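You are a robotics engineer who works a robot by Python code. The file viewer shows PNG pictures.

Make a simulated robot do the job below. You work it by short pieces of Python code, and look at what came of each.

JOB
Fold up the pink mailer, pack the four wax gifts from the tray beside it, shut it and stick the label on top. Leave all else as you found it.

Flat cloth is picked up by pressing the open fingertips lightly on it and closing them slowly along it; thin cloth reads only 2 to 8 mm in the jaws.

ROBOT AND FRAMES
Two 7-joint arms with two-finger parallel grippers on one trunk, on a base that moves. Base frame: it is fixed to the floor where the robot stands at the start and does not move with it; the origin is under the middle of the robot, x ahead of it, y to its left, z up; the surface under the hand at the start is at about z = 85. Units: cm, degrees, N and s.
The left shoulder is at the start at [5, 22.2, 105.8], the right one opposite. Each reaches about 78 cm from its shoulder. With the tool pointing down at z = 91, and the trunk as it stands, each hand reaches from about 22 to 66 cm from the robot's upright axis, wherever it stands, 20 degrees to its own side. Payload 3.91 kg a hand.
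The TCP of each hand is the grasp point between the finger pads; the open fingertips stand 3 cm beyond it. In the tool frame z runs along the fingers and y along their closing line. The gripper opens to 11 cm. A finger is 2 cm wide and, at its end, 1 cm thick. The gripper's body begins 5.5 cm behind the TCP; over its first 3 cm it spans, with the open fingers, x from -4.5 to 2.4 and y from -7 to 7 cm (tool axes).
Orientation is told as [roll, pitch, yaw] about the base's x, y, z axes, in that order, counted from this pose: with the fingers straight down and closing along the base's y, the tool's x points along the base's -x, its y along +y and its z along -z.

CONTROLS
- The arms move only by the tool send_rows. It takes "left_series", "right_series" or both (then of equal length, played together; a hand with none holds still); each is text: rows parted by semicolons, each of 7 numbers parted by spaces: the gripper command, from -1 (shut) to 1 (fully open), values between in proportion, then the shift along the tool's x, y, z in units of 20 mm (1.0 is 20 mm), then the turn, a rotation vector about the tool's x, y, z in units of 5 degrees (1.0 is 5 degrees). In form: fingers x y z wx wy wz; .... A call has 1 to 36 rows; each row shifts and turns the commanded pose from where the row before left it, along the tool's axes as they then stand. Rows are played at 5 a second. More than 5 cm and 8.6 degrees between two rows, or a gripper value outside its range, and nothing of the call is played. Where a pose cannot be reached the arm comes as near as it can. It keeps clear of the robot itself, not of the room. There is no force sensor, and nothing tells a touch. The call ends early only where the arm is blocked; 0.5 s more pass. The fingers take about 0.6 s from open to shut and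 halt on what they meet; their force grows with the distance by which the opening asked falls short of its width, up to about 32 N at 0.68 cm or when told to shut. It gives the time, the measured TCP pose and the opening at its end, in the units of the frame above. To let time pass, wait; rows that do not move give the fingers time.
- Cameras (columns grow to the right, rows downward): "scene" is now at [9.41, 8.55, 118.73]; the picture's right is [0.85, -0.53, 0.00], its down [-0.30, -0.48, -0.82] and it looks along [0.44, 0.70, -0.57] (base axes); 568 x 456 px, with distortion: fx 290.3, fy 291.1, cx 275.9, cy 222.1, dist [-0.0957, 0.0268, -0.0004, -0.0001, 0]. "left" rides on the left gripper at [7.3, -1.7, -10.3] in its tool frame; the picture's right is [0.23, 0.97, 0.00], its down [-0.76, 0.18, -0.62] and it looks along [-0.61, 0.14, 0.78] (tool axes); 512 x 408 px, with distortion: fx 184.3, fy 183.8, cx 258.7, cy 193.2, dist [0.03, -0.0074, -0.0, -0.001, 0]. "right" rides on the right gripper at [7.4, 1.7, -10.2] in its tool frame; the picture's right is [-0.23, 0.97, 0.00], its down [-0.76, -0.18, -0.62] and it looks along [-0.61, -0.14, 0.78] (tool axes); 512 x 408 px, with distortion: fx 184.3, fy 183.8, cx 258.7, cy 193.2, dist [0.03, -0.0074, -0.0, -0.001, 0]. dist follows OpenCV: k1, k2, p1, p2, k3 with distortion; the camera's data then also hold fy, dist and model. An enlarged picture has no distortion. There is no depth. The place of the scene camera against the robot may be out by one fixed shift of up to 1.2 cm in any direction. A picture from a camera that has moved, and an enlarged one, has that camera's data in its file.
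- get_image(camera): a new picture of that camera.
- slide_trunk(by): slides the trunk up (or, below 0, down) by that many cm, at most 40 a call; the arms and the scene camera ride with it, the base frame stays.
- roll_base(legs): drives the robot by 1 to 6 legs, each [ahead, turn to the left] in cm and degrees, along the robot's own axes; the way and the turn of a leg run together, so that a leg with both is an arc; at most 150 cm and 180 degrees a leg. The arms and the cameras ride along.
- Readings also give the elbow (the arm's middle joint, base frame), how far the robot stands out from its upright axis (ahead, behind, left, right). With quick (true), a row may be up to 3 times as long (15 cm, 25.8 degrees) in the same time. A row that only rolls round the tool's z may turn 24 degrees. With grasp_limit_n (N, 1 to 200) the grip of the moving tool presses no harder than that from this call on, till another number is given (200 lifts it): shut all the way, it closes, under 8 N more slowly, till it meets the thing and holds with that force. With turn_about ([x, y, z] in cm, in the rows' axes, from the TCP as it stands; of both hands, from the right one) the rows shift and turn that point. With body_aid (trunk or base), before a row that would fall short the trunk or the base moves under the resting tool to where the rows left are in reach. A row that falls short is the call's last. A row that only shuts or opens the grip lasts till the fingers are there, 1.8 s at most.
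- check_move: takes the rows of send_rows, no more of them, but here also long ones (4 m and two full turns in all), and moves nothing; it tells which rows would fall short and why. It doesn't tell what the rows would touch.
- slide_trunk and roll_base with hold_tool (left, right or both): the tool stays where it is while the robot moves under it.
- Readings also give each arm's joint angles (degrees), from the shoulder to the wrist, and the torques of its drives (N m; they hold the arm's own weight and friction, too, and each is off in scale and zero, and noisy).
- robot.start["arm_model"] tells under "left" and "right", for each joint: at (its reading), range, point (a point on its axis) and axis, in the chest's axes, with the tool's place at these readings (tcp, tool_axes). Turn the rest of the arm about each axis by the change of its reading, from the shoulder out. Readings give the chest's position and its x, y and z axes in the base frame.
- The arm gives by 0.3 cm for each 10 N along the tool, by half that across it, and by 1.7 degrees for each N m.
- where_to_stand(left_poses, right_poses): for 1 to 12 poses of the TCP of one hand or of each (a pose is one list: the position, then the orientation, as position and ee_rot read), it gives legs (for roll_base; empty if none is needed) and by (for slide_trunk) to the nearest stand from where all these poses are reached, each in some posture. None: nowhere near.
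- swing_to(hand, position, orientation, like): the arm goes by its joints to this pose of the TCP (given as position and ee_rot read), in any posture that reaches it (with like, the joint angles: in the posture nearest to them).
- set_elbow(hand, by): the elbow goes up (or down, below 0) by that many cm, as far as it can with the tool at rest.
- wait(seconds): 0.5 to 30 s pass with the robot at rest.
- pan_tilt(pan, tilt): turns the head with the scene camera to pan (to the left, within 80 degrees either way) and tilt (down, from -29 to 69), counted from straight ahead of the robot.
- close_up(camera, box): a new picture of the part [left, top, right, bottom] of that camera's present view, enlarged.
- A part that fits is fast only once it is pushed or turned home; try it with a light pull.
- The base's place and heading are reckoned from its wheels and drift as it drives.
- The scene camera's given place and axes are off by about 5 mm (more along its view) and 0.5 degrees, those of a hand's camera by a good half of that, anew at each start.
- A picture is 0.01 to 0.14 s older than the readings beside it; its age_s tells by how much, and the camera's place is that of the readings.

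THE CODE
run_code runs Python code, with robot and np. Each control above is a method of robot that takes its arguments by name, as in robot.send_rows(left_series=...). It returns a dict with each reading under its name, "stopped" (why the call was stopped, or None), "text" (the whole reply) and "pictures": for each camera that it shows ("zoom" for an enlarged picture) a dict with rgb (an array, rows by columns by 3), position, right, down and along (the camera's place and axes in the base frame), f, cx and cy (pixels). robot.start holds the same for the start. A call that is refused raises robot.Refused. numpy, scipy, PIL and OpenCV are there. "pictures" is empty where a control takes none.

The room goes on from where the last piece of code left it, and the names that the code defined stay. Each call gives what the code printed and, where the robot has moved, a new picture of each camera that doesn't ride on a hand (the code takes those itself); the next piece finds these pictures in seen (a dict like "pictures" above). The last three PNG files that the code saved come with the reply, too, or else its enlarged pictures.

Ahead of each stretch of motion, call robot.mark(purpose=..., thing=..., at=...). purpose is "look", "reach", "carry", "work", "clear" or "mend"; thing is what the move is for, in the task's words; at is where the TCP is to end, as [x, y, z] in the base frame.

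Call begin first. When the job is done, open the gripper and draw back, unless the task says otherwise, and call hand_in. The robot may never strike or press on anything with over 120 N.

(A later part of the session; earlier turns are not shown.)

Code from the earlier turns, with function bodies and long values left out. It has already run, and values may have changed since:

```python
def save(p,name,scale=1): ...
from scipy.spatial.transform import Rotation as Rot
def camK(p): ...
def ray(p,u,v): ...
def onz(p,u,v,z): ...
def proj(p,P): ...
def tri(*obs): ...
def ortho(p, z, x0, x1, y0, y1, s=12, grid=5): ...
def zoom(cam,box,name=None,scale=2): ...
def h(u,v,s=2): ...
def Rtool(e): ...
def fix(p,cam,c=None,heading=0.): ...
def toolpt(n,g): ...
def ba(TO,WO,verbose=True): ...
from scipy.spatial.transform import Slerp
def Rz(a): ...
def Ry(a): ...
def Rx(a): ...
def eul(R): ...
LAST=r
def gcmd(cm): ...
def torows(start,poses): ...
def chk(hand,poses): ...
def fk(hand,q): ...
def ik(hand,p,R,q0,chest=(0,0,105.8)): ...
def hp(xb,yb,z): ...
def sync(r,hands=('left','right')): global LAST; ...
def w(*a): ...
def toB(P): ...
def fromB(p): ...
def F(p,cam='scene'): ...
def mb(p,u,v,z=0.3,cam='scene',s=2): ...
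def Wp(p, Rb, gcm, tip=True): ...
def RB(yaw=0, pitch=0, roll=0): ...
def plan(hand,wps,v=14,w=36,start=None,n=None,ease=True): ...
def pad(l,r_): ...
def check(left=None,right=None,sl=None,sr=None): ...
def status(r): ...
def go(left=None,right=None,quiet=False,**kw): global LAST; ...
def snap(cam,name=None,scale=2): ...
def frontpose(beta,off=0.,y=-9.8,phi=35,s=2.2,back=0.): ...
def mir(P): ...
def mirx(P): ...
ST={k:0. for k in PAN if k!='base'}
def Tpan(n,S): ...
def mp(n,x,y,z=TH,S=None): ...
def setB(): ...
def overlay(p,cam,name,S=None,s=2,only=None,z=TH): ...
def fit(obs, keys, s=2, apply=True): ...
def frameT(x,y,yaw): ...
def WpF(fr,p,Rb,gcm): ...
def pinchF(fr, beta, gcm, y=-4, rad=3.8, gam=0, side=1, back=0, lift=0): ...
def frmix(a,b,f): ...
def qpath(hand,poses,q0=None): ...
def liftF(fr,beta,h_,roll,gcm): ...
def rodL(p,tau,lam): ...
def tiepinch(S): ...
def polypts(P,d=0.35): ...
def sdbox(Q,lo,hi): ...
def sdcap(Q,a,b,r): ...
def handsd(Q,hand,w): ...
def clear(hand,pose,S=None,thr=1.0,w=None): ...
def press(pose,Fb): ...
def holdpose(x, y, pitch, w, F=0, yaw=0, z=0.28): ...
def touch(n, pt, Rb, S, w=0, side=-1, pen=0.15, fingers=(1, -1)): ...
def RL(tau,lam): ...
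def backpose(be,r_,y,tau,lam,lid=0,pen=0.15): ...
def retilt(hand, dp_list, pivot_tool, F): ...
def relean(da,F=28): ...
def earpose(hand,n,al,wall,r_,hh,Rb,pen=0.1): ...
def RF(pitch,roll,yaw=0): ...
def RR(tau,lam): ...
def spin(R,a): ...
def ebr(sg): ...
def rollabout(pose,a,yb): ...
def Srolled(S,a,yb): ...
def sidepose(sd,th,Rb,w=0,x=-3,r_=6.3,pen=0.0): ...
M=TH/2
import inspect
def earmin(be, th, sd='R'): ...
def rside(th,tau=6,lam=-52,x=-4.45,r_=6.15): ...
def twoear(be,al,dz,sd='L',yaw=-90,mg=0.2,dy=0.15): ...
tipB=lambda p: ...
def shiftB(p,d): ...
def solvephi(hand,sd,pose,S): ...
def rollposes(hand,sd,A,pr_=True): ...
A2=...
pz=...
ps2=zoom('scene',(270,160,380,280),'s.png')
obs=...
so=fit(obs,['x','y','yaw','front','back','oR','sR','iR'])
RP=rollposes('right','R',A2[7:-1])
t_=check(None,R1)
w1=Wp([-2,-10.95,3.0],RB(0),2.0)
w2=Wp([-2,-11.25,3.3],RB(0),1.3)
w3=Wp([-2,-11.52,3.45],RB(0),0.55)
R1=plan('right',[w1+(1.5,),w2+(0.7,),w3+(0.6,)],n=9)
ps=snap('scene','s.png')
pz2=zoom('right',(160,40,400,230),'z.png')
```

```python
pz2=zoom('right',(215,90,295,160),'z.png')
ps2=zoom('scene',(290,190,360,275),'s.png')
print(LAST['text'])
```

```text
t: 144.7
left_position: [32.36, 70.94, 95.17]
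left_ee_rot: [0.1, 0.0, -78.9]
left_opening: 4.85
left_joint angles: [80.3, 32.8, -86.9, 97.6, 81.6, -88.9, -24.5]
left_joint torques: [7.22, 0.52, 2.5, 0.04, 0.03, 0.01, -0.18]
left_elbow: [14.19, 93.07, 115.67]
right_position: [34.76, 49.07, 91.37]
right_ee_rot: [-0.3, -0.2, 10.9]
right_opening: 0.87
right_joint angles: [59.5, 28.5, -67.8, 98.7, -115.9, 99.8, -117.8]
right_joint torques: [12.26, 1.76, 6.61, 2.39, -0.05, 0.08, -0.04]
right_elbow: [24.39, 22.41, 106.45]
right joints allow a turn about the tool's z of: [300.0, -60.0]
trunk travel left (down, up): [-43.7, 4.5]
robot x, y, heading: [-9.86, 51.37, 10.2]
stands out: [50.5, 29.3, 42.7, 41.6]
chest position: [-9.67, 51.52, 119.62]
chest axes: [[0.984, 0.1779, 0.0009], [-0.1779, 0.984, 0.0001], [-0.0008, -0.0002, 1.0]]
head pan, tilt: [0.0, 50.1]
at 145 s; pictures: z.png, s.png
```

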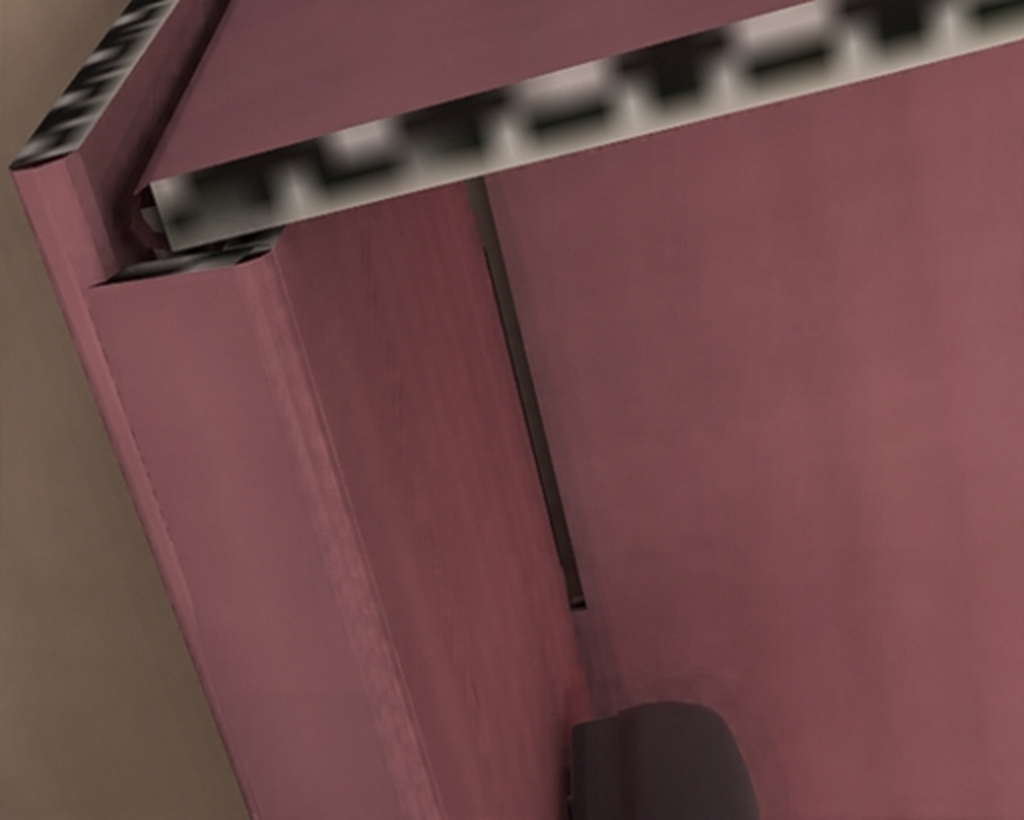

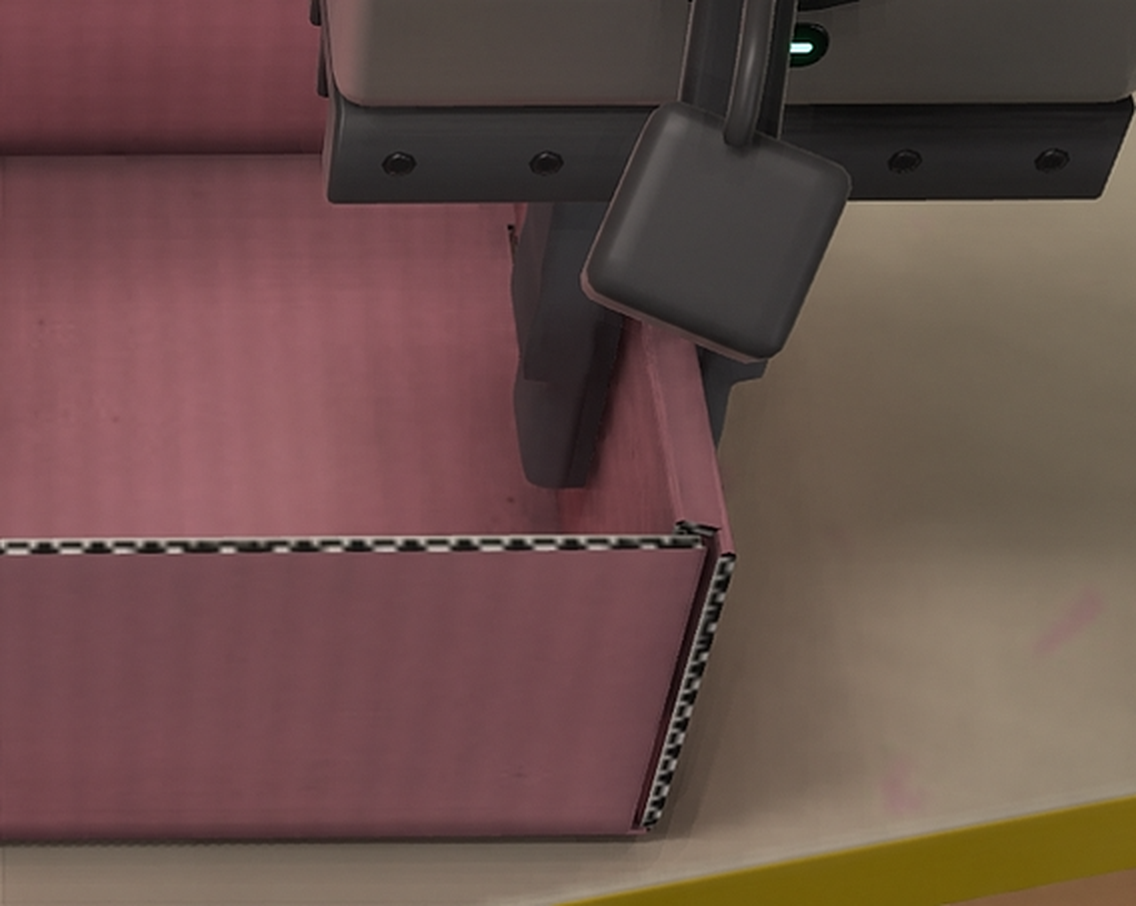

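```python
w1=Wp([-2,-11.45,3.1],RB(0),0.55);w2=Wp([-2,-11.45,2.1],RB(0),0.55)
R1=plan('right',[w1+(1.2,),w2+(1.0,)],n=7)
r=go(None,R1)
print([k for k in r.keys()]);print(r['text'][:200], r['text'][-200:])
pz2=zoom('right',(215,85,295,160),'z.png')
ps2=zoom('scene',(290,190,360,275),'s.png')
```

```text
left tipB [-0.23 10.67  7.12] err [-0.02 -0.01  0.5 ] rot [-0.1  -0.3   0.05] open 4.85 q [80.2, 32.8, -86.9, 97.4, 81.5, -88.8, -24.6] elb [-14.  36.  31.]
right tipB [ -1.87 -11.35   3.09] err [0.1  0.11 0.99] rot [-0.1  -0.6   0.29] open 0.92 q [59.1, 28.6, -68.0, 98.5, -116.3, 99.1, -118.2] elb [-17. -36.  21.]
t 146.3 stopped None
['stopped', 'text', 't', 'left_position', 'left_ee_rot', 'left_opening', 'left_joint angles', 'left_joint torques', 'left_elbow', 'right_position', 'right_ee_rot', 'right_opening', 'right_joint angles', 'right_joint torques', 'right_elbow', "right joints allow a turn about the tool's z of", 'trunk travel left (down, up)', 'robot x, y, heading', 'stands out', 'chest position', 'chest axes', 'head pan, tilt', 'pictures']
t: 146.3
left_position: [32.36, 70.93, 95.17]
left_ee_rot: [0.3, -0.1, -78.8]
left_opening: 4.85
left_joint angles: [80.2, 32.8, -86.9, 97.4, 81.5, -88.8, -24.6]
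left_joint torques: [7.37, 0.64, 2.59, , 10.3]
stands out: [50.4, 29.3, 42.7, 41.7]
chest position: [-9.91, 51.46, 119.57]
chest axes: [[0.984, 0.1781, 0.0021], [-0.1781, 0.984, 0.0002], [-0.0021, -0.0006, 1.0]]
head pan, tilt: [0.0, 50.1]
at 146 s; pictures: scene, z.png, s.png
```

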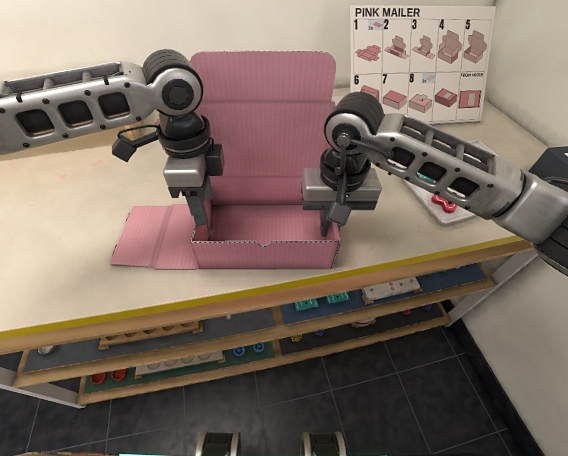

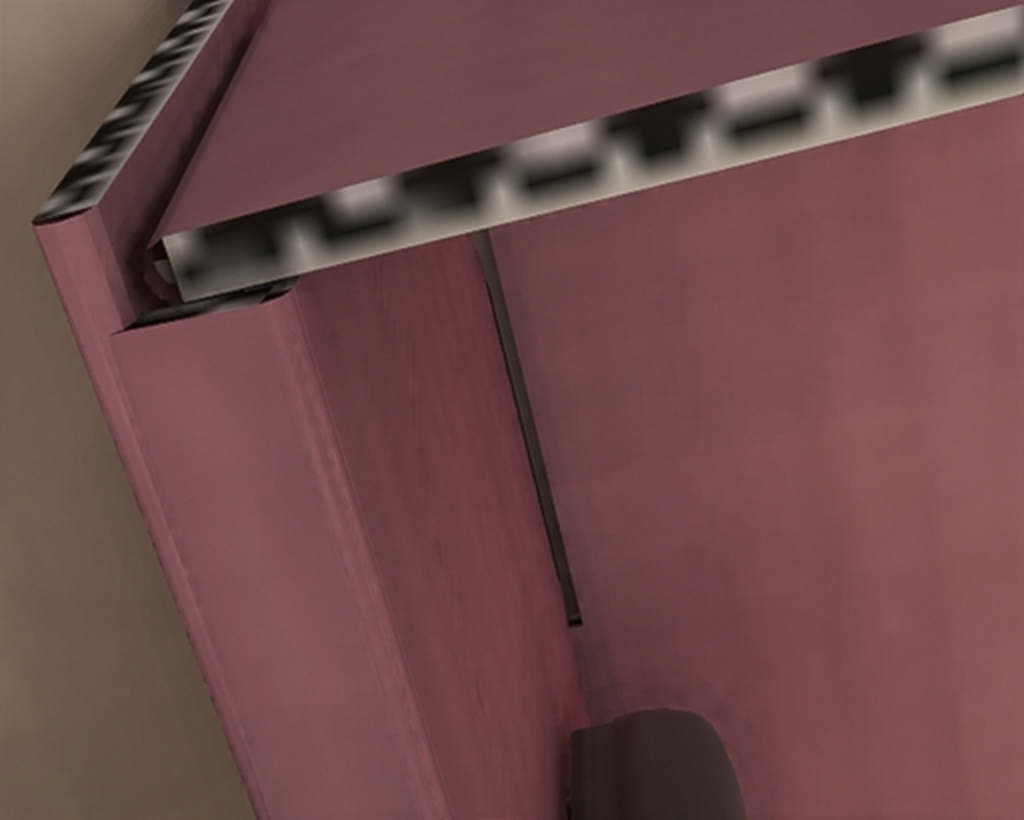

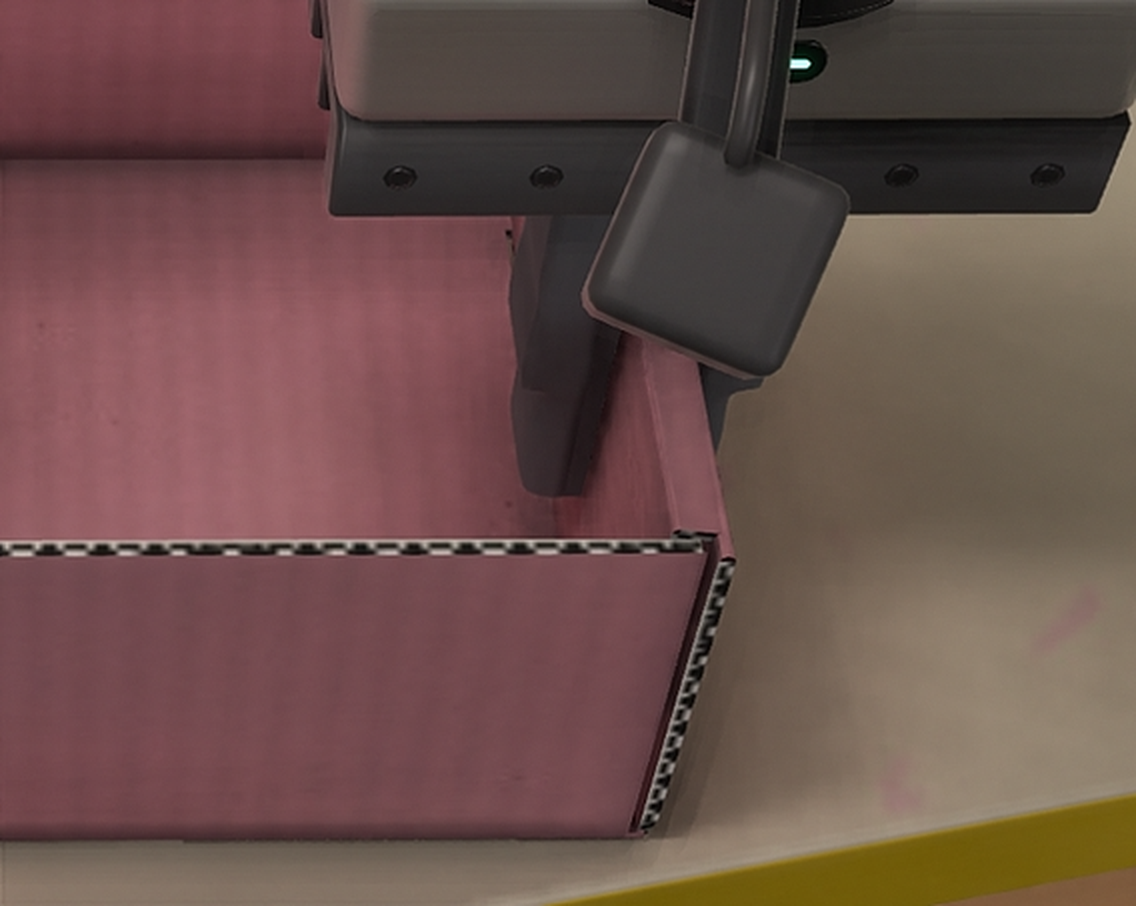

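```python
w1=Wp([-2,-11.35,3.05],RB(0),0.7);w2=Wp([-2,-11.1,3.1],RB(0),2.2)
R1=plan('right',[w1+(2.5,),w2+(1.0,)],n=5)
robot.mark(purpose='work',thing='mailer: check that the right wall holds in its slots',at=list(map(float,w2[0])))
r=go(None,R1)
pz2=zoom('right',(205,85,295,160),'z.png')
ps2=zoom('scene',(290,190,360,275),'s.png')
```

```text
left tipB [-0.24 10.69  7.12] err [-0.01  0.    0.5 ] rot [ 0.   -0.2   0.05] open 4.85 q [80.2, 32.8, -86.9, 97.5, 81.6, -88.9, -24.5] elb [-14.  36.  30.]
right tipB [ -1.85 -10.86   3.1 ] err [0.14 0.23 0.  ] rot [ 0.1  -0.2   0.09] open 2.21 q [59.4, 28.1, -68.1, 98.1, -115.9, 99.2, -117.9] elb [-17. -35.  21.]
t 147.8 stopped None
at 148 s; pictures: scene, z.png, s.png
```

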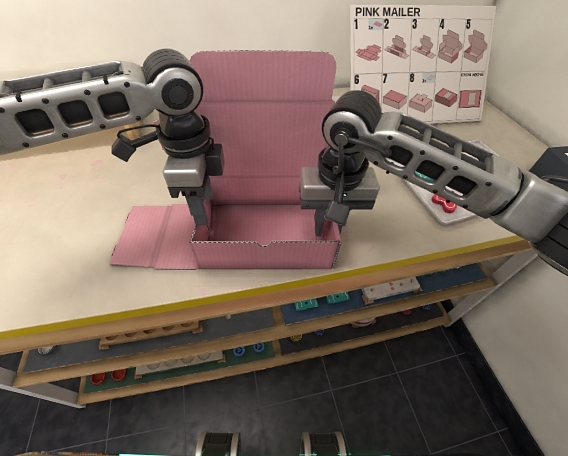

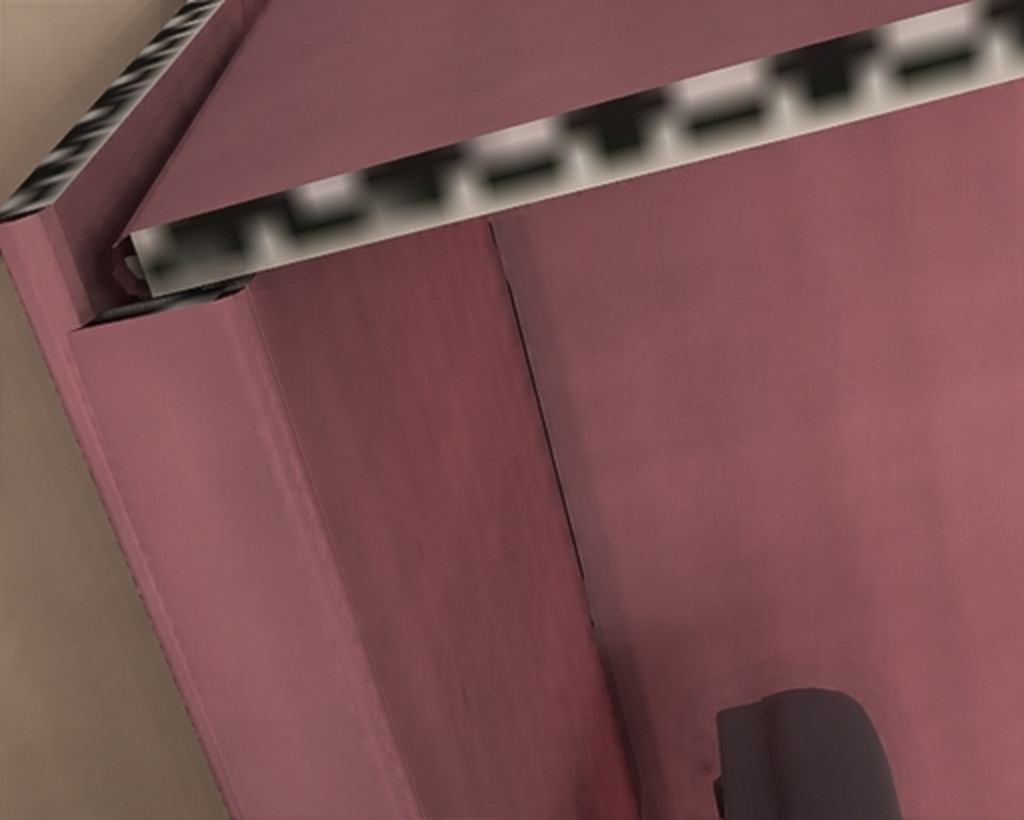

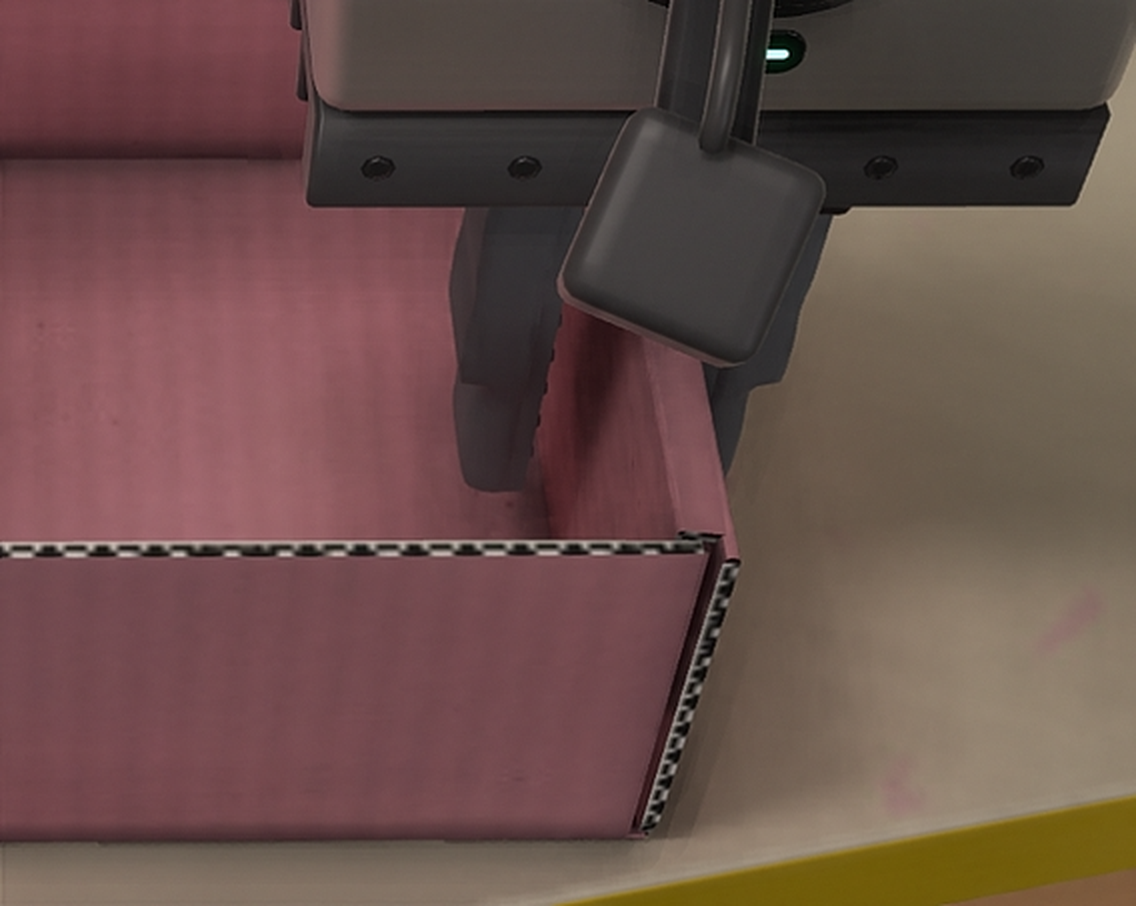

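```python
ST.update(oR=89.5,sR=86,iR=93,eFR=90,eBR=90)
pz=zoom('left',(110,60,410,260));ps=snap('scene')
obs=[(pz2,'right',(143,265),'front',(-15.42,-11.58,M)),(pz2,'right',(25,213),'oR',(-7.75,-19.65,M)),
(ps2,'scene',(700,547),'front',(-15.42,-11.58,M)),(ps2,'scene',(732,563),'oR',(-7.75,-19.6,M)),(ps2,'scene',(648,832),'oR',(-7.75,-11.9,M)),
(ps,'scene',(221,527),'iL',(-7.07,27.87)),(ps,'scene',(266,412),'iL',(7.07,27.87)),(ps,'scene',(382,483),'front',(-15.42,11.58,M))]
so=fit(obs,['x','y','yaw','front']);print(so.fun.round(2));setB();status(LAST)
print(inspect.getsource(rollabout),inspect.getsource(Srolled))
print('shoulder L',toB(np.array(LAST['chest position'])+np.array(LAST['chest axes']).T@np.array([5,22.2,0])))
for tip in ([-10.5,22.5,5.5],[-9.5,20,5.5],[-4,30,5.5],[-7,27,5.5],[-4,17,5.3]):
  for lam in(-52,-45):
    p=Wp(tip,spin(RL(8,lam),-8),0)
    pth=plan('left',[Wp([-1,16,12],RB(-70,0,-15),2),p],n=20)
    print(tip,lam,qpath('left',pth)[[5,10,15,19]].round(0).tolist())
```

```text
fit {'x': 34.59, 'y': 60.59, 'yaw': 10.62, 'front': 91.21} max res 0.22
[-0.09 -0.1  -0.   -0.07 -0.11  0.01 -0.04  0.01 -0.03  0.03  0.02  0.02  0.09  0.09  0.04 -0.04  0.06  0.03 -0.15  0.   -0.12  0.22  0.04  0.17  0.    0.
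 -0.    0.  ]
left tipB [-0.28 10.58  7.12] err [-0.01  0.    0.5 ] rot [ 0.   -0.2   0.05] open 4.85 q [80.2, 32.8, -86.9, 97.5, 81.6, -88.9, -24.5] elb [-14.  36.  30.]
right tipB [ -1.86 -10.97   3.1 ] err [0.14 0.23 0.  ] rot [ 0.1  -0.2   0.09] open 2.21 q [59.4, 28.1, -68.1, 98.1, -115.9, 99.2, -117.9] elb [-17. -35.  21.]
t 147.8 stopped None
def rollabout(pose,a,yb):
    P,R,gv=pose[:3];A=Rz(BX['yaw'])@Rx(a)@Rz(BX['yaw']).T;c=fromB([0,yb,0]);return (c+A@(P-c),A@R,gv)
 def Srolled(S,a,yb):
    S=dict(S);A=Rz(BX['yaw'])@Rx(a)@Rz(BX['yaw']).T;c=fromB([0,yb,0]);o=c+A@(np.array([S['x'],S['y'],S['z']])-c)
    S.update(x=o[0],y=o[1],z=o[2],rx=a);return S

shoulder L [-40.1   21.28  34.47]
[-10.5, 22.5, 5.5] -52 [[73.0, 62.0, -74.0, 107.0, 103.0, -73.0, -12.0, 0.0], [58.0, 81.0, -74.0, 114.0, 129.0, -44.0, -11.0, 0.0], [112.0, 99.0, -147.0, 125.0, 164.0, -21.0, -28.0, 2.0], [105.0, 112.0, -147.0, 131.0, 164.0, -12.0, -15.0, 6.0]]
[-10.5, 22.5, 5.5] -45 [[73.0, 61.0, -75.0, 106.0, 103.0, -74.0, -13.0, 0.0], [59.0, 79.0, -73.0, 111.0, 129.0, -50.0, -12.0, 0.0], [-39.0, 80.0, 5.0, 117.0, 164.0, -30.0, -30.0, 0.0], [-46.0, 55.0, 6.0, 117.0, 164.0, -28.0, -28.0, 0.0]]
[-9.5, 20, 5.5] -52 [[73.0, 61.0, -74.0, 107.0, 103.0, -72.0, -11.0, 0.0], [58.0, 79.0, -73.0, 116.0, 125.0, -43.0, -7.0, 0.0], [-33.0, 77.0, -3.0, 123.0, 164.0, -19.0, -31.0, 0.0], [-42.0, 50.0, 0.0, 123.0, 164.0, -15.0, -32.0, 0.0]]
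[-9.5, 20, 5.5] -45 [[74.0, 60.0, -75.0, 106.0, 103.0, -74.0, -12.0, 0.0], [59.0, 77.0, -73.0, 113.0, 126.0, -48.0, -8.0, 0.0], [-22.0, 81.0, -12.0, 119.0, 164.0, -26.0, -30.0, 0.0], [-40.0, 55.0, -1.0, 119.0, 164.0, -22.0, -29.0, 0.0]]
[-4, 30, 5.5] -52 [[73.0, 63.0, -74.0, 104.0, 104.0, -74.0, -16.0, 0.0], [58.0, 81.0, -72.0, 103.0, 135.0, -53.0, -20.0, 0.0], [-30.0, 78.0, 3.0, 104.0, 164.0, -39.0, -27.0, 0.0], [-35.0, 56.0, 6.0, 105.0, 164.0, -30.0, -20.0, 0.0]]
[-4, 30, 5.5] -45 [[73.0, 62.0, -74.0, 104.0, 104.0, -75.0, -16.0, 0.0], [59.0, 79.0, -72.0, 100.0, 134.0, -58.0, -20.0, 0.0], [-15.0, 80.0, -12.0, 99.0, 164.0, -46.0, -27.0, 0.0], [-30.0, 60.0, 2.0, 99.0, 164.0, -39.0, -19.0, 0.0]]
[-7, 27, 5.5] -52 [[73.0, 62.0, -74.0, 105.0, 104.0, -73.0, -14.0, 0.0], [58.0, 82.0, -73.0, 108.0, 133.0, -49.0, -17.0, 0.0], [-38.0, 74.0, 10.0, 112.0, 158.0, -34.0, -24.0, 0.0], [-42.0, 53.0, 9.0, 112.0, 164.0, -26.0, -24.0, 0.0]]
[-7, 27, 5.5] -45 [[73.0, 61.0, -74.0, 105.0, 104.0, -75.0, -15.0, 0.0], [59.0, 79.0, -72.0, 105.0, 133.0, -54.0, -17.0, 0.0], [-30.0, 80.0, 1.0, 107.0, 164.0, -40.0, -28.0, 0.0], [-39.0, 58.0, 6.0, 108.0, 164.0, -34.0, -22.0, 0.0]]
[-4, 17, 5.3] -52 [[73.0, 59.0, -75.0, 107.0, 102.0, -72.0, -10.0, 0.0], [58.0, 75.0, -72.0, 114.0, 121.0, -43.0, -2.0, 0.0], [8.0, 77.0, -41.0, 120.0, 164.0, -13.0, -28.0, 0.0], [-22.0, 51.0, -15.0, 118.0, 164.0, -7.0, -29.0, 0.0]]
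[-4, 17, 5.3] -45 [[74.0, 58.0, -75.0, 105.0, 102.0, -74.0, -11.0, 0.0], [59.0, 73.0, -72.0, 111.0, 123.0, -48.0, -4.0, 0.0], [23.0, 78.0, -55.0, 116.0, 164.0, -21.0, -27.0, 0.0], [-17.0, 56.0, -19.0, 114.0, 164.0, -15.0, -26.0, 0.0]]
at 148 s; pictures: 302_zoom.png
```

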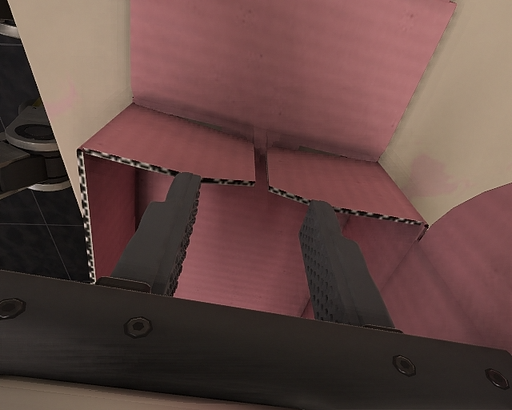

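```python
for hd in('left','right'):
    for j in robot.start['arm_model'][hd]['joints'] if 'joints' in robot.start['arm_model'][hd] else []: print(hd,j)
print(robot.start['arm_model']['left'].keys())
for tip in ([-10.5,22.5,5.5],[-4,30,5.5],[-4,17,5.3]):
  for lam in(-52,-45):
    p=Wp(tip,spin(RL(8,lam),-8),0)
    pth=plan('left',[Wp([-1,16,12],RB(-70,0,-15),2),p],n=20)
    print(tip,lam,check(pth))
    for seed in([-22,10,8,114,96,-40,40],[-22,10,8,114,-96,40,-140],[-22,10,8,114,96,40,40],[-22,10,8,114,-96,-40,120]):
        print('   ',qpath('left',[p]*3,seed)[-1].round(0))
```

```text
dict_keys(['at', 'range', 'point', 'axis', 'slides', 'tcp', 'tool_axes'])
[-10.5, 22.5, 5.5] -52 20 rows (step 1): every row is in reach
    [-36.  12.  24. 121. 103. -52.  15.   0.]
    [ -35.   10.   26.  121.  -79.   54. -164.    0.]
    [-41.  79. -18. 121.  60.  34.  84.   0.]
    [-46.  40.  11. 121. -43.  26. 172.   0.]
[-10.5, 22.5, 5.5] -45 20 rows (step 1): every row is in reach
    [-33.  16.  25. 117. 106. -58.  15.   0.]
    [ -32.   14.   26.  117.  -76.   61. -165.    0.]
    [-34.  83. -24. 117.  47.  36.  98.   0.]
    [-43.  44.  11. 117. -40.  33. 172.   0.]
[-4, 30, 5.5] -52 20 rows (step 1): every row is in reach
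    [-21.  22.  27. 105. 107. -57.  18.   0.]
    [ -20.   20.   29.  105.  -75.   60. -162.    0.]
    [-23.  82. -26. 105.  43.  37. 113.   0.]
    [-33.  50.  11. 105. -32.  33. 172.   0.]
[-4, 30, 5.5] -45 20 rows (step 1): every row is in reach
    [-18.  26.  27.  99. 110. -65.  15.   0.]
    [ -17.   24.   28.   99.  -72.   67. -164.    0.]
    [-14.  81. -31.  99.  28.  41. 127.   0.]
    [-29.  53.   8.  99. -31.  42. 172.   0.]
[-4, 17, 5.3] -52 20 rows (step 1): every row is in reach
    [-24.  15.   9. 118.  89. -41.  26.   0.]
    [ -24.   13.   11.  118.  -92.   43. -154.    0.]
    [-10.  65. -35. 118.  67.  15.  76.   0.]
    [-23.  48. -12. 118. -39.   9. 172.   0.]
[-4, 17, 5.3] -45 20 rows (step 1): every row is in reach
    [-21.  18.  10. 114.  95. -48.  23.   0.]
    [ -20.   16.   12.  114.  -87.   50. -157.    0.]
    [  3.  70. -48. 114.  48.  20.  98.   0.]
    [-20.  51. -13. 114. -36.  17. 172.   0.]
at 148 s; pictures: scene
```

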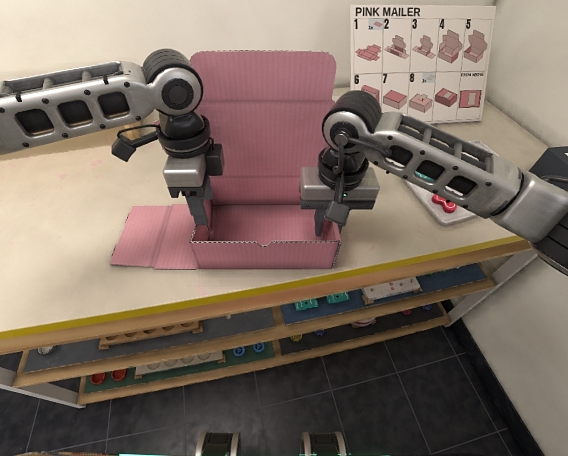

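```python
RodL=RL(10,-52)
pA=Wp([-9.9,21.4,6.4],RodL,0)
w1=Wp([-0.25,10.9,8.0],RB(-90),5.6);w2=Wp([-0.6,12.2,10.2],RB(-90),5.6);w3=Wp([-4,17.5,11],Slerp([0,1],Rot.from_matrix([RB(-90),RodL]))(0.35).as_matrix(),2.5)
L1=plan('left',[w1+(4,),w2+(8,),w3,pA],v=14,w=36)
S=dict(ST);S.update(front=85,back=85,eFL=72,eBL=72)
for i,p in enumerate(L1):
    c=clear('left',p,S,thr=1.0)
    if c:print(i,tipB(p),c)
t_=check(L1);print(t_)
if 'every row' in t_:
    robot.mark(purpose='reach',thing='mailer: left side wall, from below',at=list(map(float,pA[0])))
    r=go(L1)
    ps=snap('scene','s.png'); pl=snap('left','l.png')
    pz2=zoom('right',(160,40,400,230),'z.png')
```

```text
1 [-0.26 10.81  7.7 ] {'eFL:f-': 0.98}
26 rows (step 1): every row is in reach
left tipB [-9.88 21.38  6.54] err [ 0.02 -0.01  0.13] rot [-0.26 -0.17 -0.12] open 0.0 q [-45.1, 42.8, 9.2, 124.7, 132.5, -20.3, -9.5] elb [-54.  42.  18.]
right tipB [ -1.85 -10.94   3.05] err [ 0.15  0.26 -0.05] rot [ 0.1  -0.1   0.09] open 2.21 q [58.8, 28.0, -67.9, 97.9, -116.5, 99.1, -118.1] elb [-17. -36.  21.]
t 155.3 stopped None
at 155 s; pictures: scene, s.png, l.png, z.png
```

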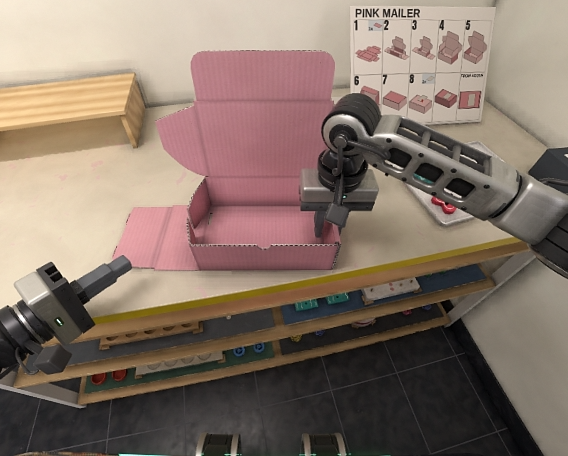

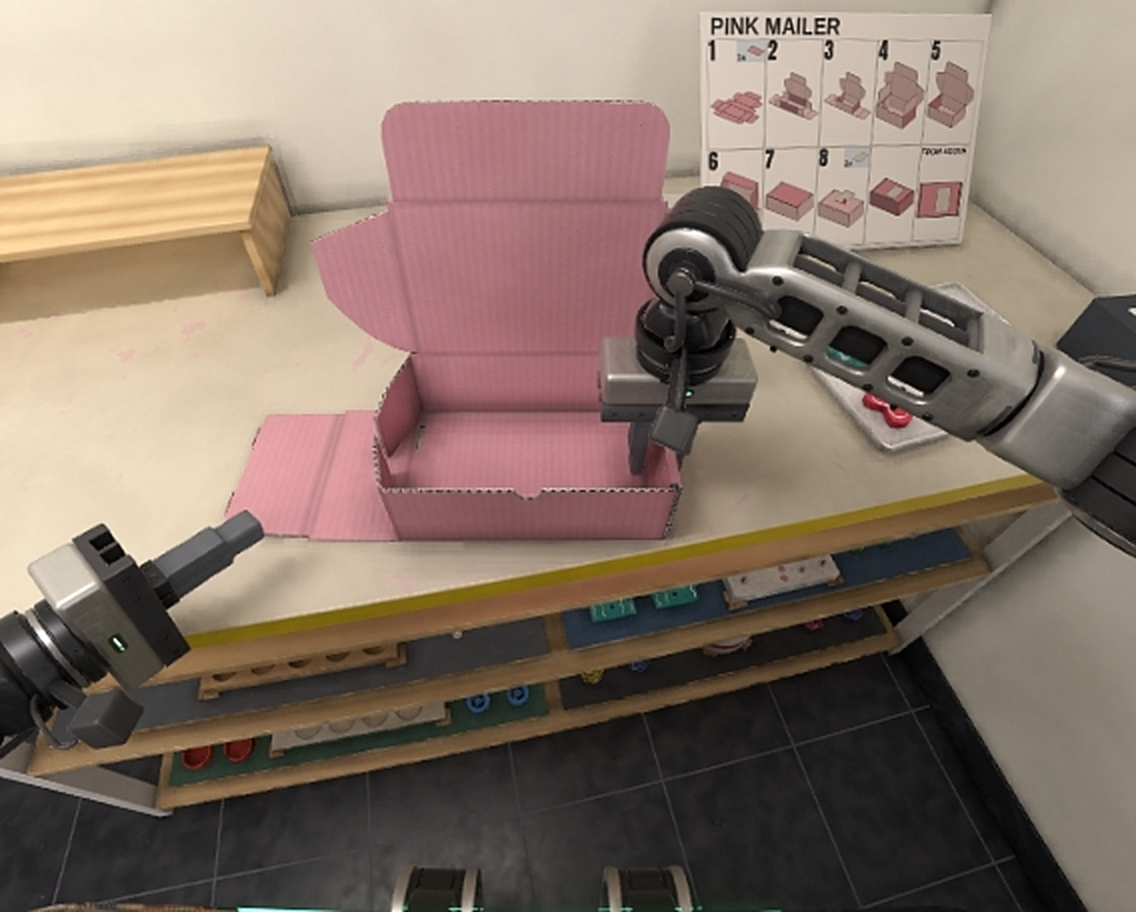

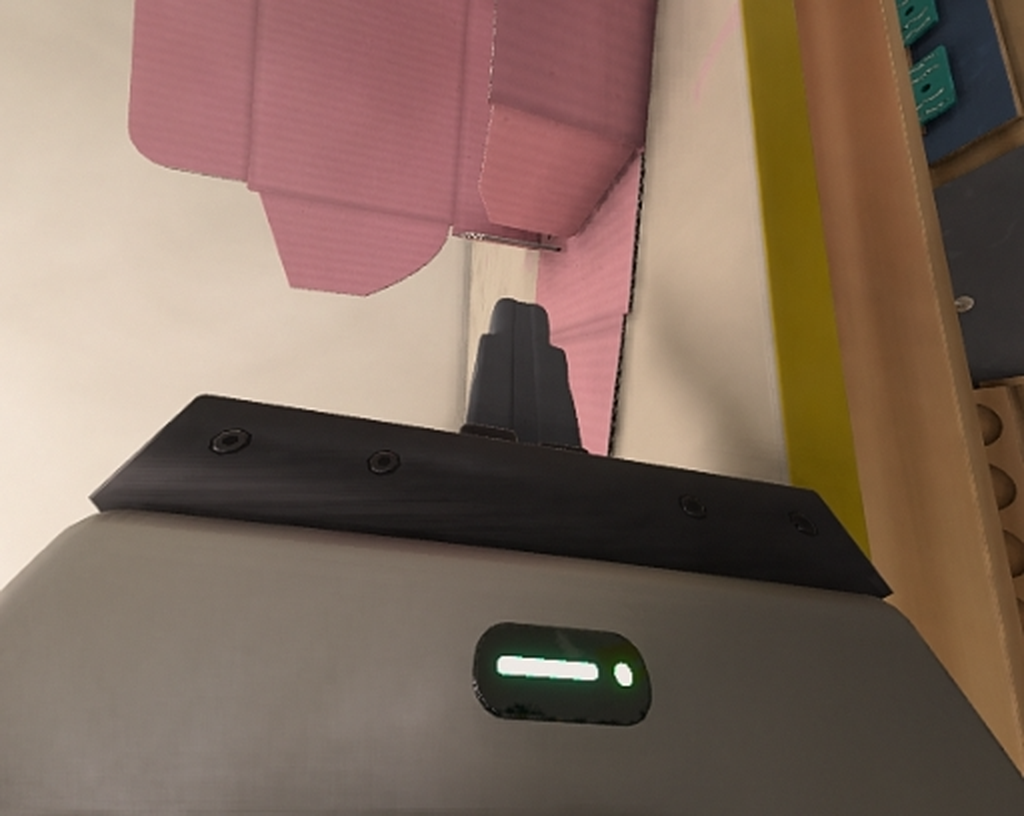

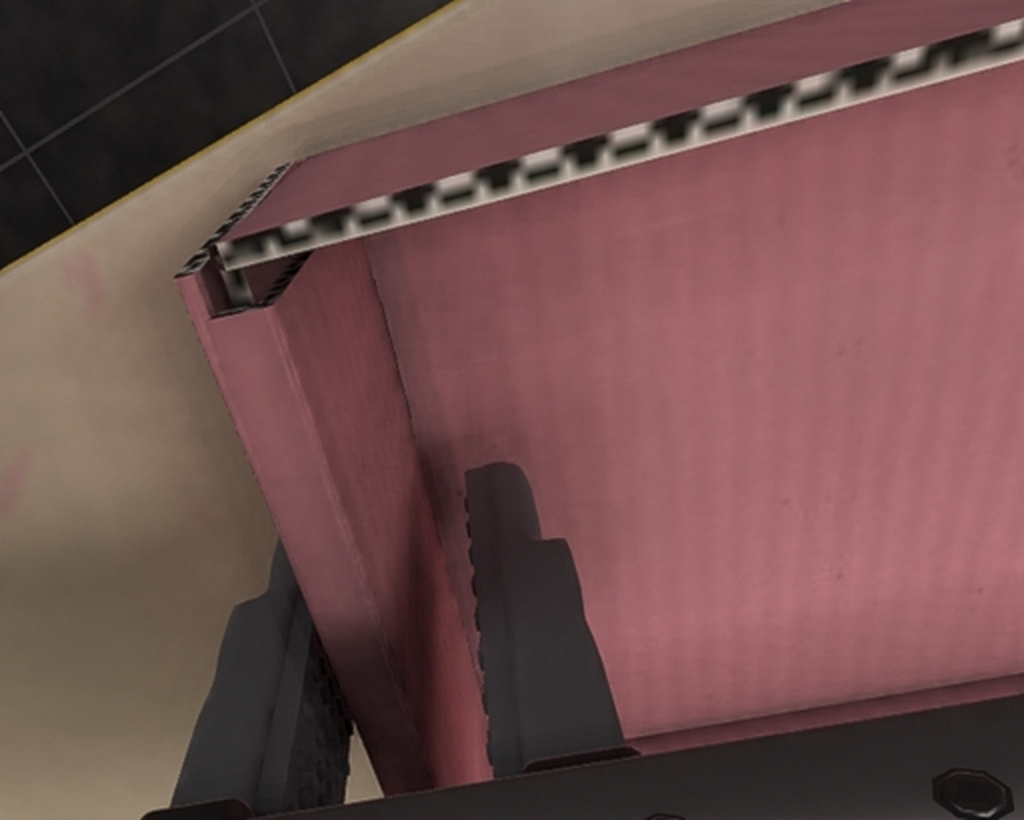

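```python
pl2=zoom('left',(200,30,350,170),'l.png')
ps2=zoom('scene',(160,160,250,280),'s.png')
```

```text
at 155 s; pictures: l.png, s.png
```

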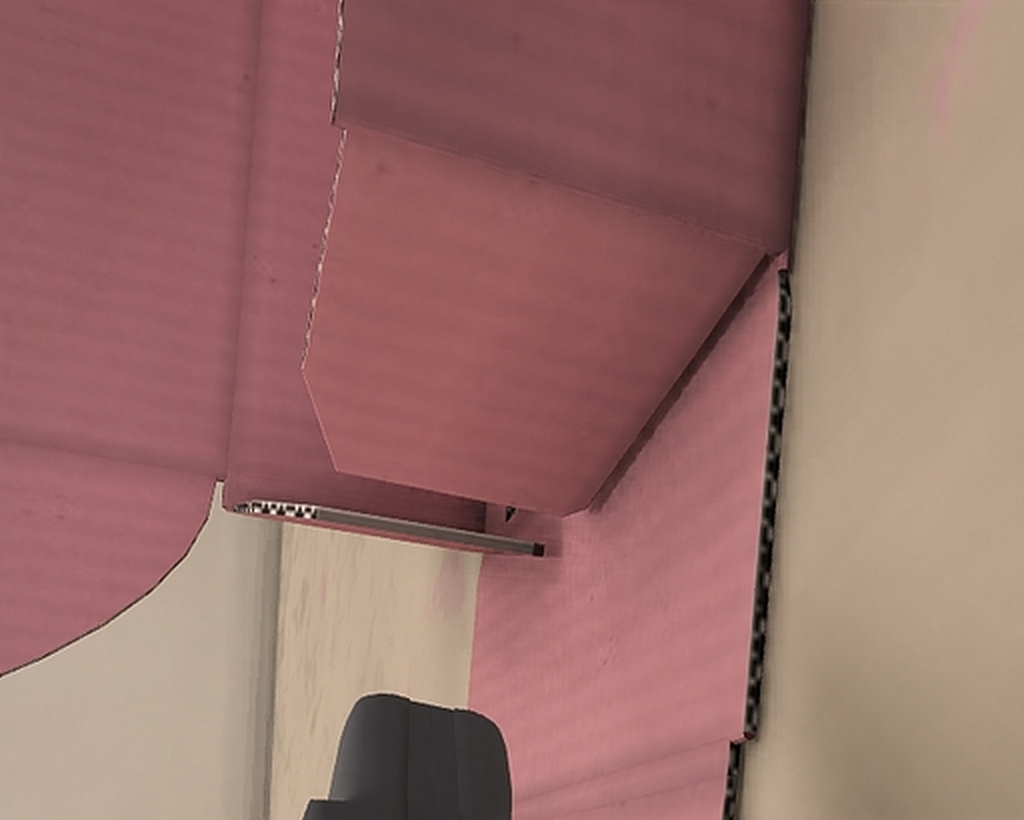

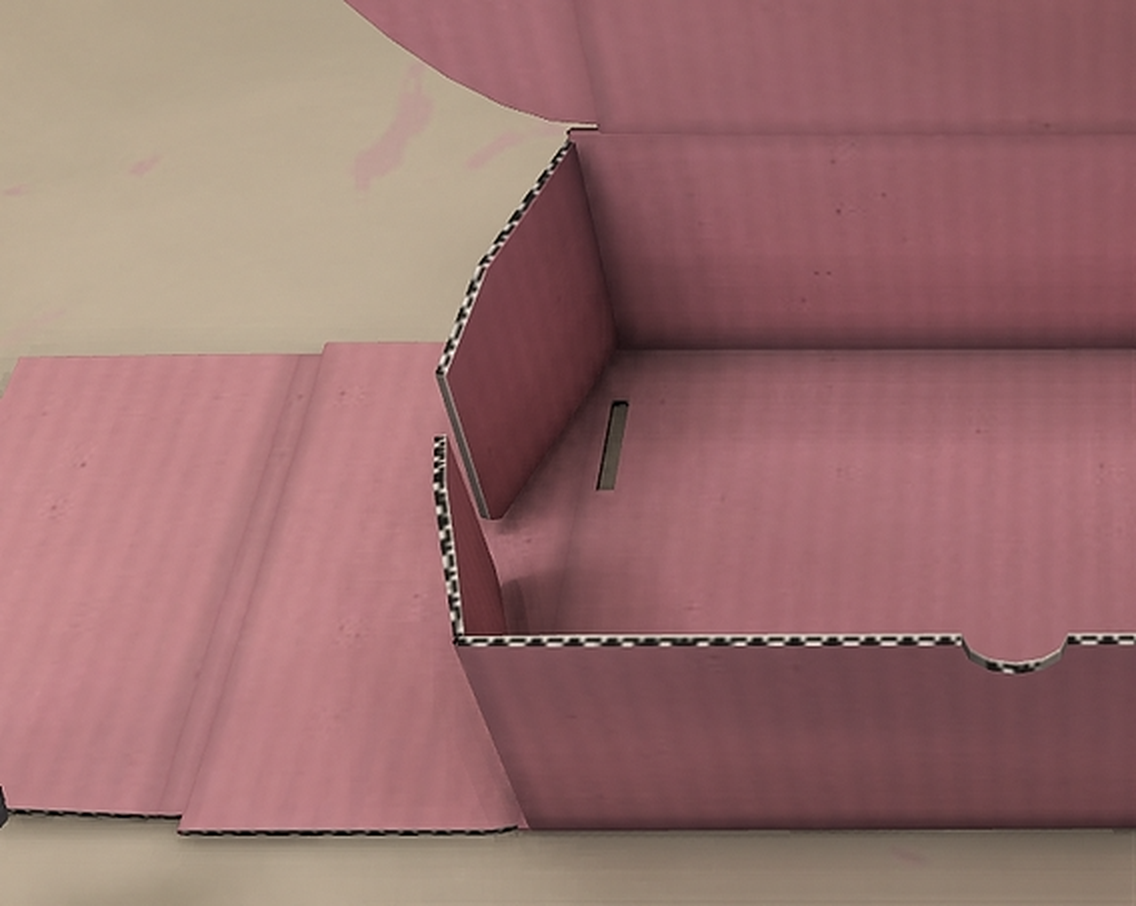

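```python
ST.update(front=87,back=88,eFL=72,eBL=70)
obs=[(ps2,'scene',(458,641),'front',(-15.42,11.58,M)),(ps2,'scene',(440,436),'eFL',(-13.65,18.75,M)),(ps2,'scene',(441,373),'eBL',(13.65,18.75,M)),(ps2,'scene',(487,518),'eBL',(8.3,18.75,M)),(ps2,'scene',(570,129),'back',(15.31,11.58,M)),
(ps2,'scene',(179,833),'oL',(-7.75,19.65,M)),(ps2,'scene',(325,343),'oL',(7.75,19.65)),
(pl2,'left',(334,124),'front',(-15.42,11.58,M)),(pl2,'left',(303,371),'eFL',(-14.9,16.3,0)),(pl2,'left',(336,470),'eFL',(-13.65,18.75,0)),(pl2,'left',(316,513),'eBL',(13.65,18.75,M)),(pl2,'left',(534,549),'eBL',(8.3,18.75,M)),(pl2,'left',(750,740),'oL',(-7.75,19.65,M)),
(pz2,'right',(224,257),'front',(-15.42,-11.58,M)),(pz2,'right',(186,277),'oR',(-7.75,-19.65,M)),(ps,'scene',(312,242),'dL',(27.2,17.55)),(ps,'scene',(390,202),'lid',(30.25,10.75))]
so=fit(obs,['x','y','yaw','front','back','eFL','eBL','lid','dL']);print(so.fun.round(2));setB()
for n,s in(('eFL',-1),('eBL',1)): print(n,[toB(mp(n,s*x,y,M)).round(2) for x,y in((14.9,16.3),(13.65,18.75),(8.3,18.75),(8,18.45))])
print(earmin(ST['front'],12,'L'),earmin(ST['front'],16,'L'))
overlay(ps2,'scene','s.png');overlay(pl2,'left','l.png')
```

```text
fit {'x': 34.5, 'y': 60.59, 'yaw': 10.71, 'front': 88.41, 'back': 87.33, 'eFL': 74.63, 'eBL': 71.99, 'lid': -1.2, 'dL': 3.79} max res 0.12
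[ 0.12  0.05  0.1   0.01 -0.    0.01  0.04 -0.11 -0.03  0.02 -0.06 -0.01  0.    0.07  0.04  0.02 -0.08 -0.04 -0.02 -0.05 -0.05  0.03  0.08 -0.04  0.02  0.08
 -0.    0.02  0.1  -0.03  0.    0.03 -0.02  0.01  0.11 -0.02  0.01  0.1   0.01 -0.12 -0.   -0.02 -0.04 -0.03 -0.    0.   -0.    0.    0.05 -0.03  0.07 -0.
 -0.    0.    0.   -0.    0.    0.    0.    0.  ]
eFL [array([-3.3 , 12.83,  7.51]), array([-0.91, 13.48,  6.32]), array([-0.76, 13.48,  0.98]), array([-1.04, 13.4 ,  0.67])]
eBL [array([ 3.5 , 13.04,  7.59]), array([ 1.12, 13.8 ,  6.45]), array([ 0.87, 13.8 ,  1.1 ]), array([ 1.14, 13.7 ,  0.79])]
73.5 77.5
at 155 s; pictures: s.png, l.png
```

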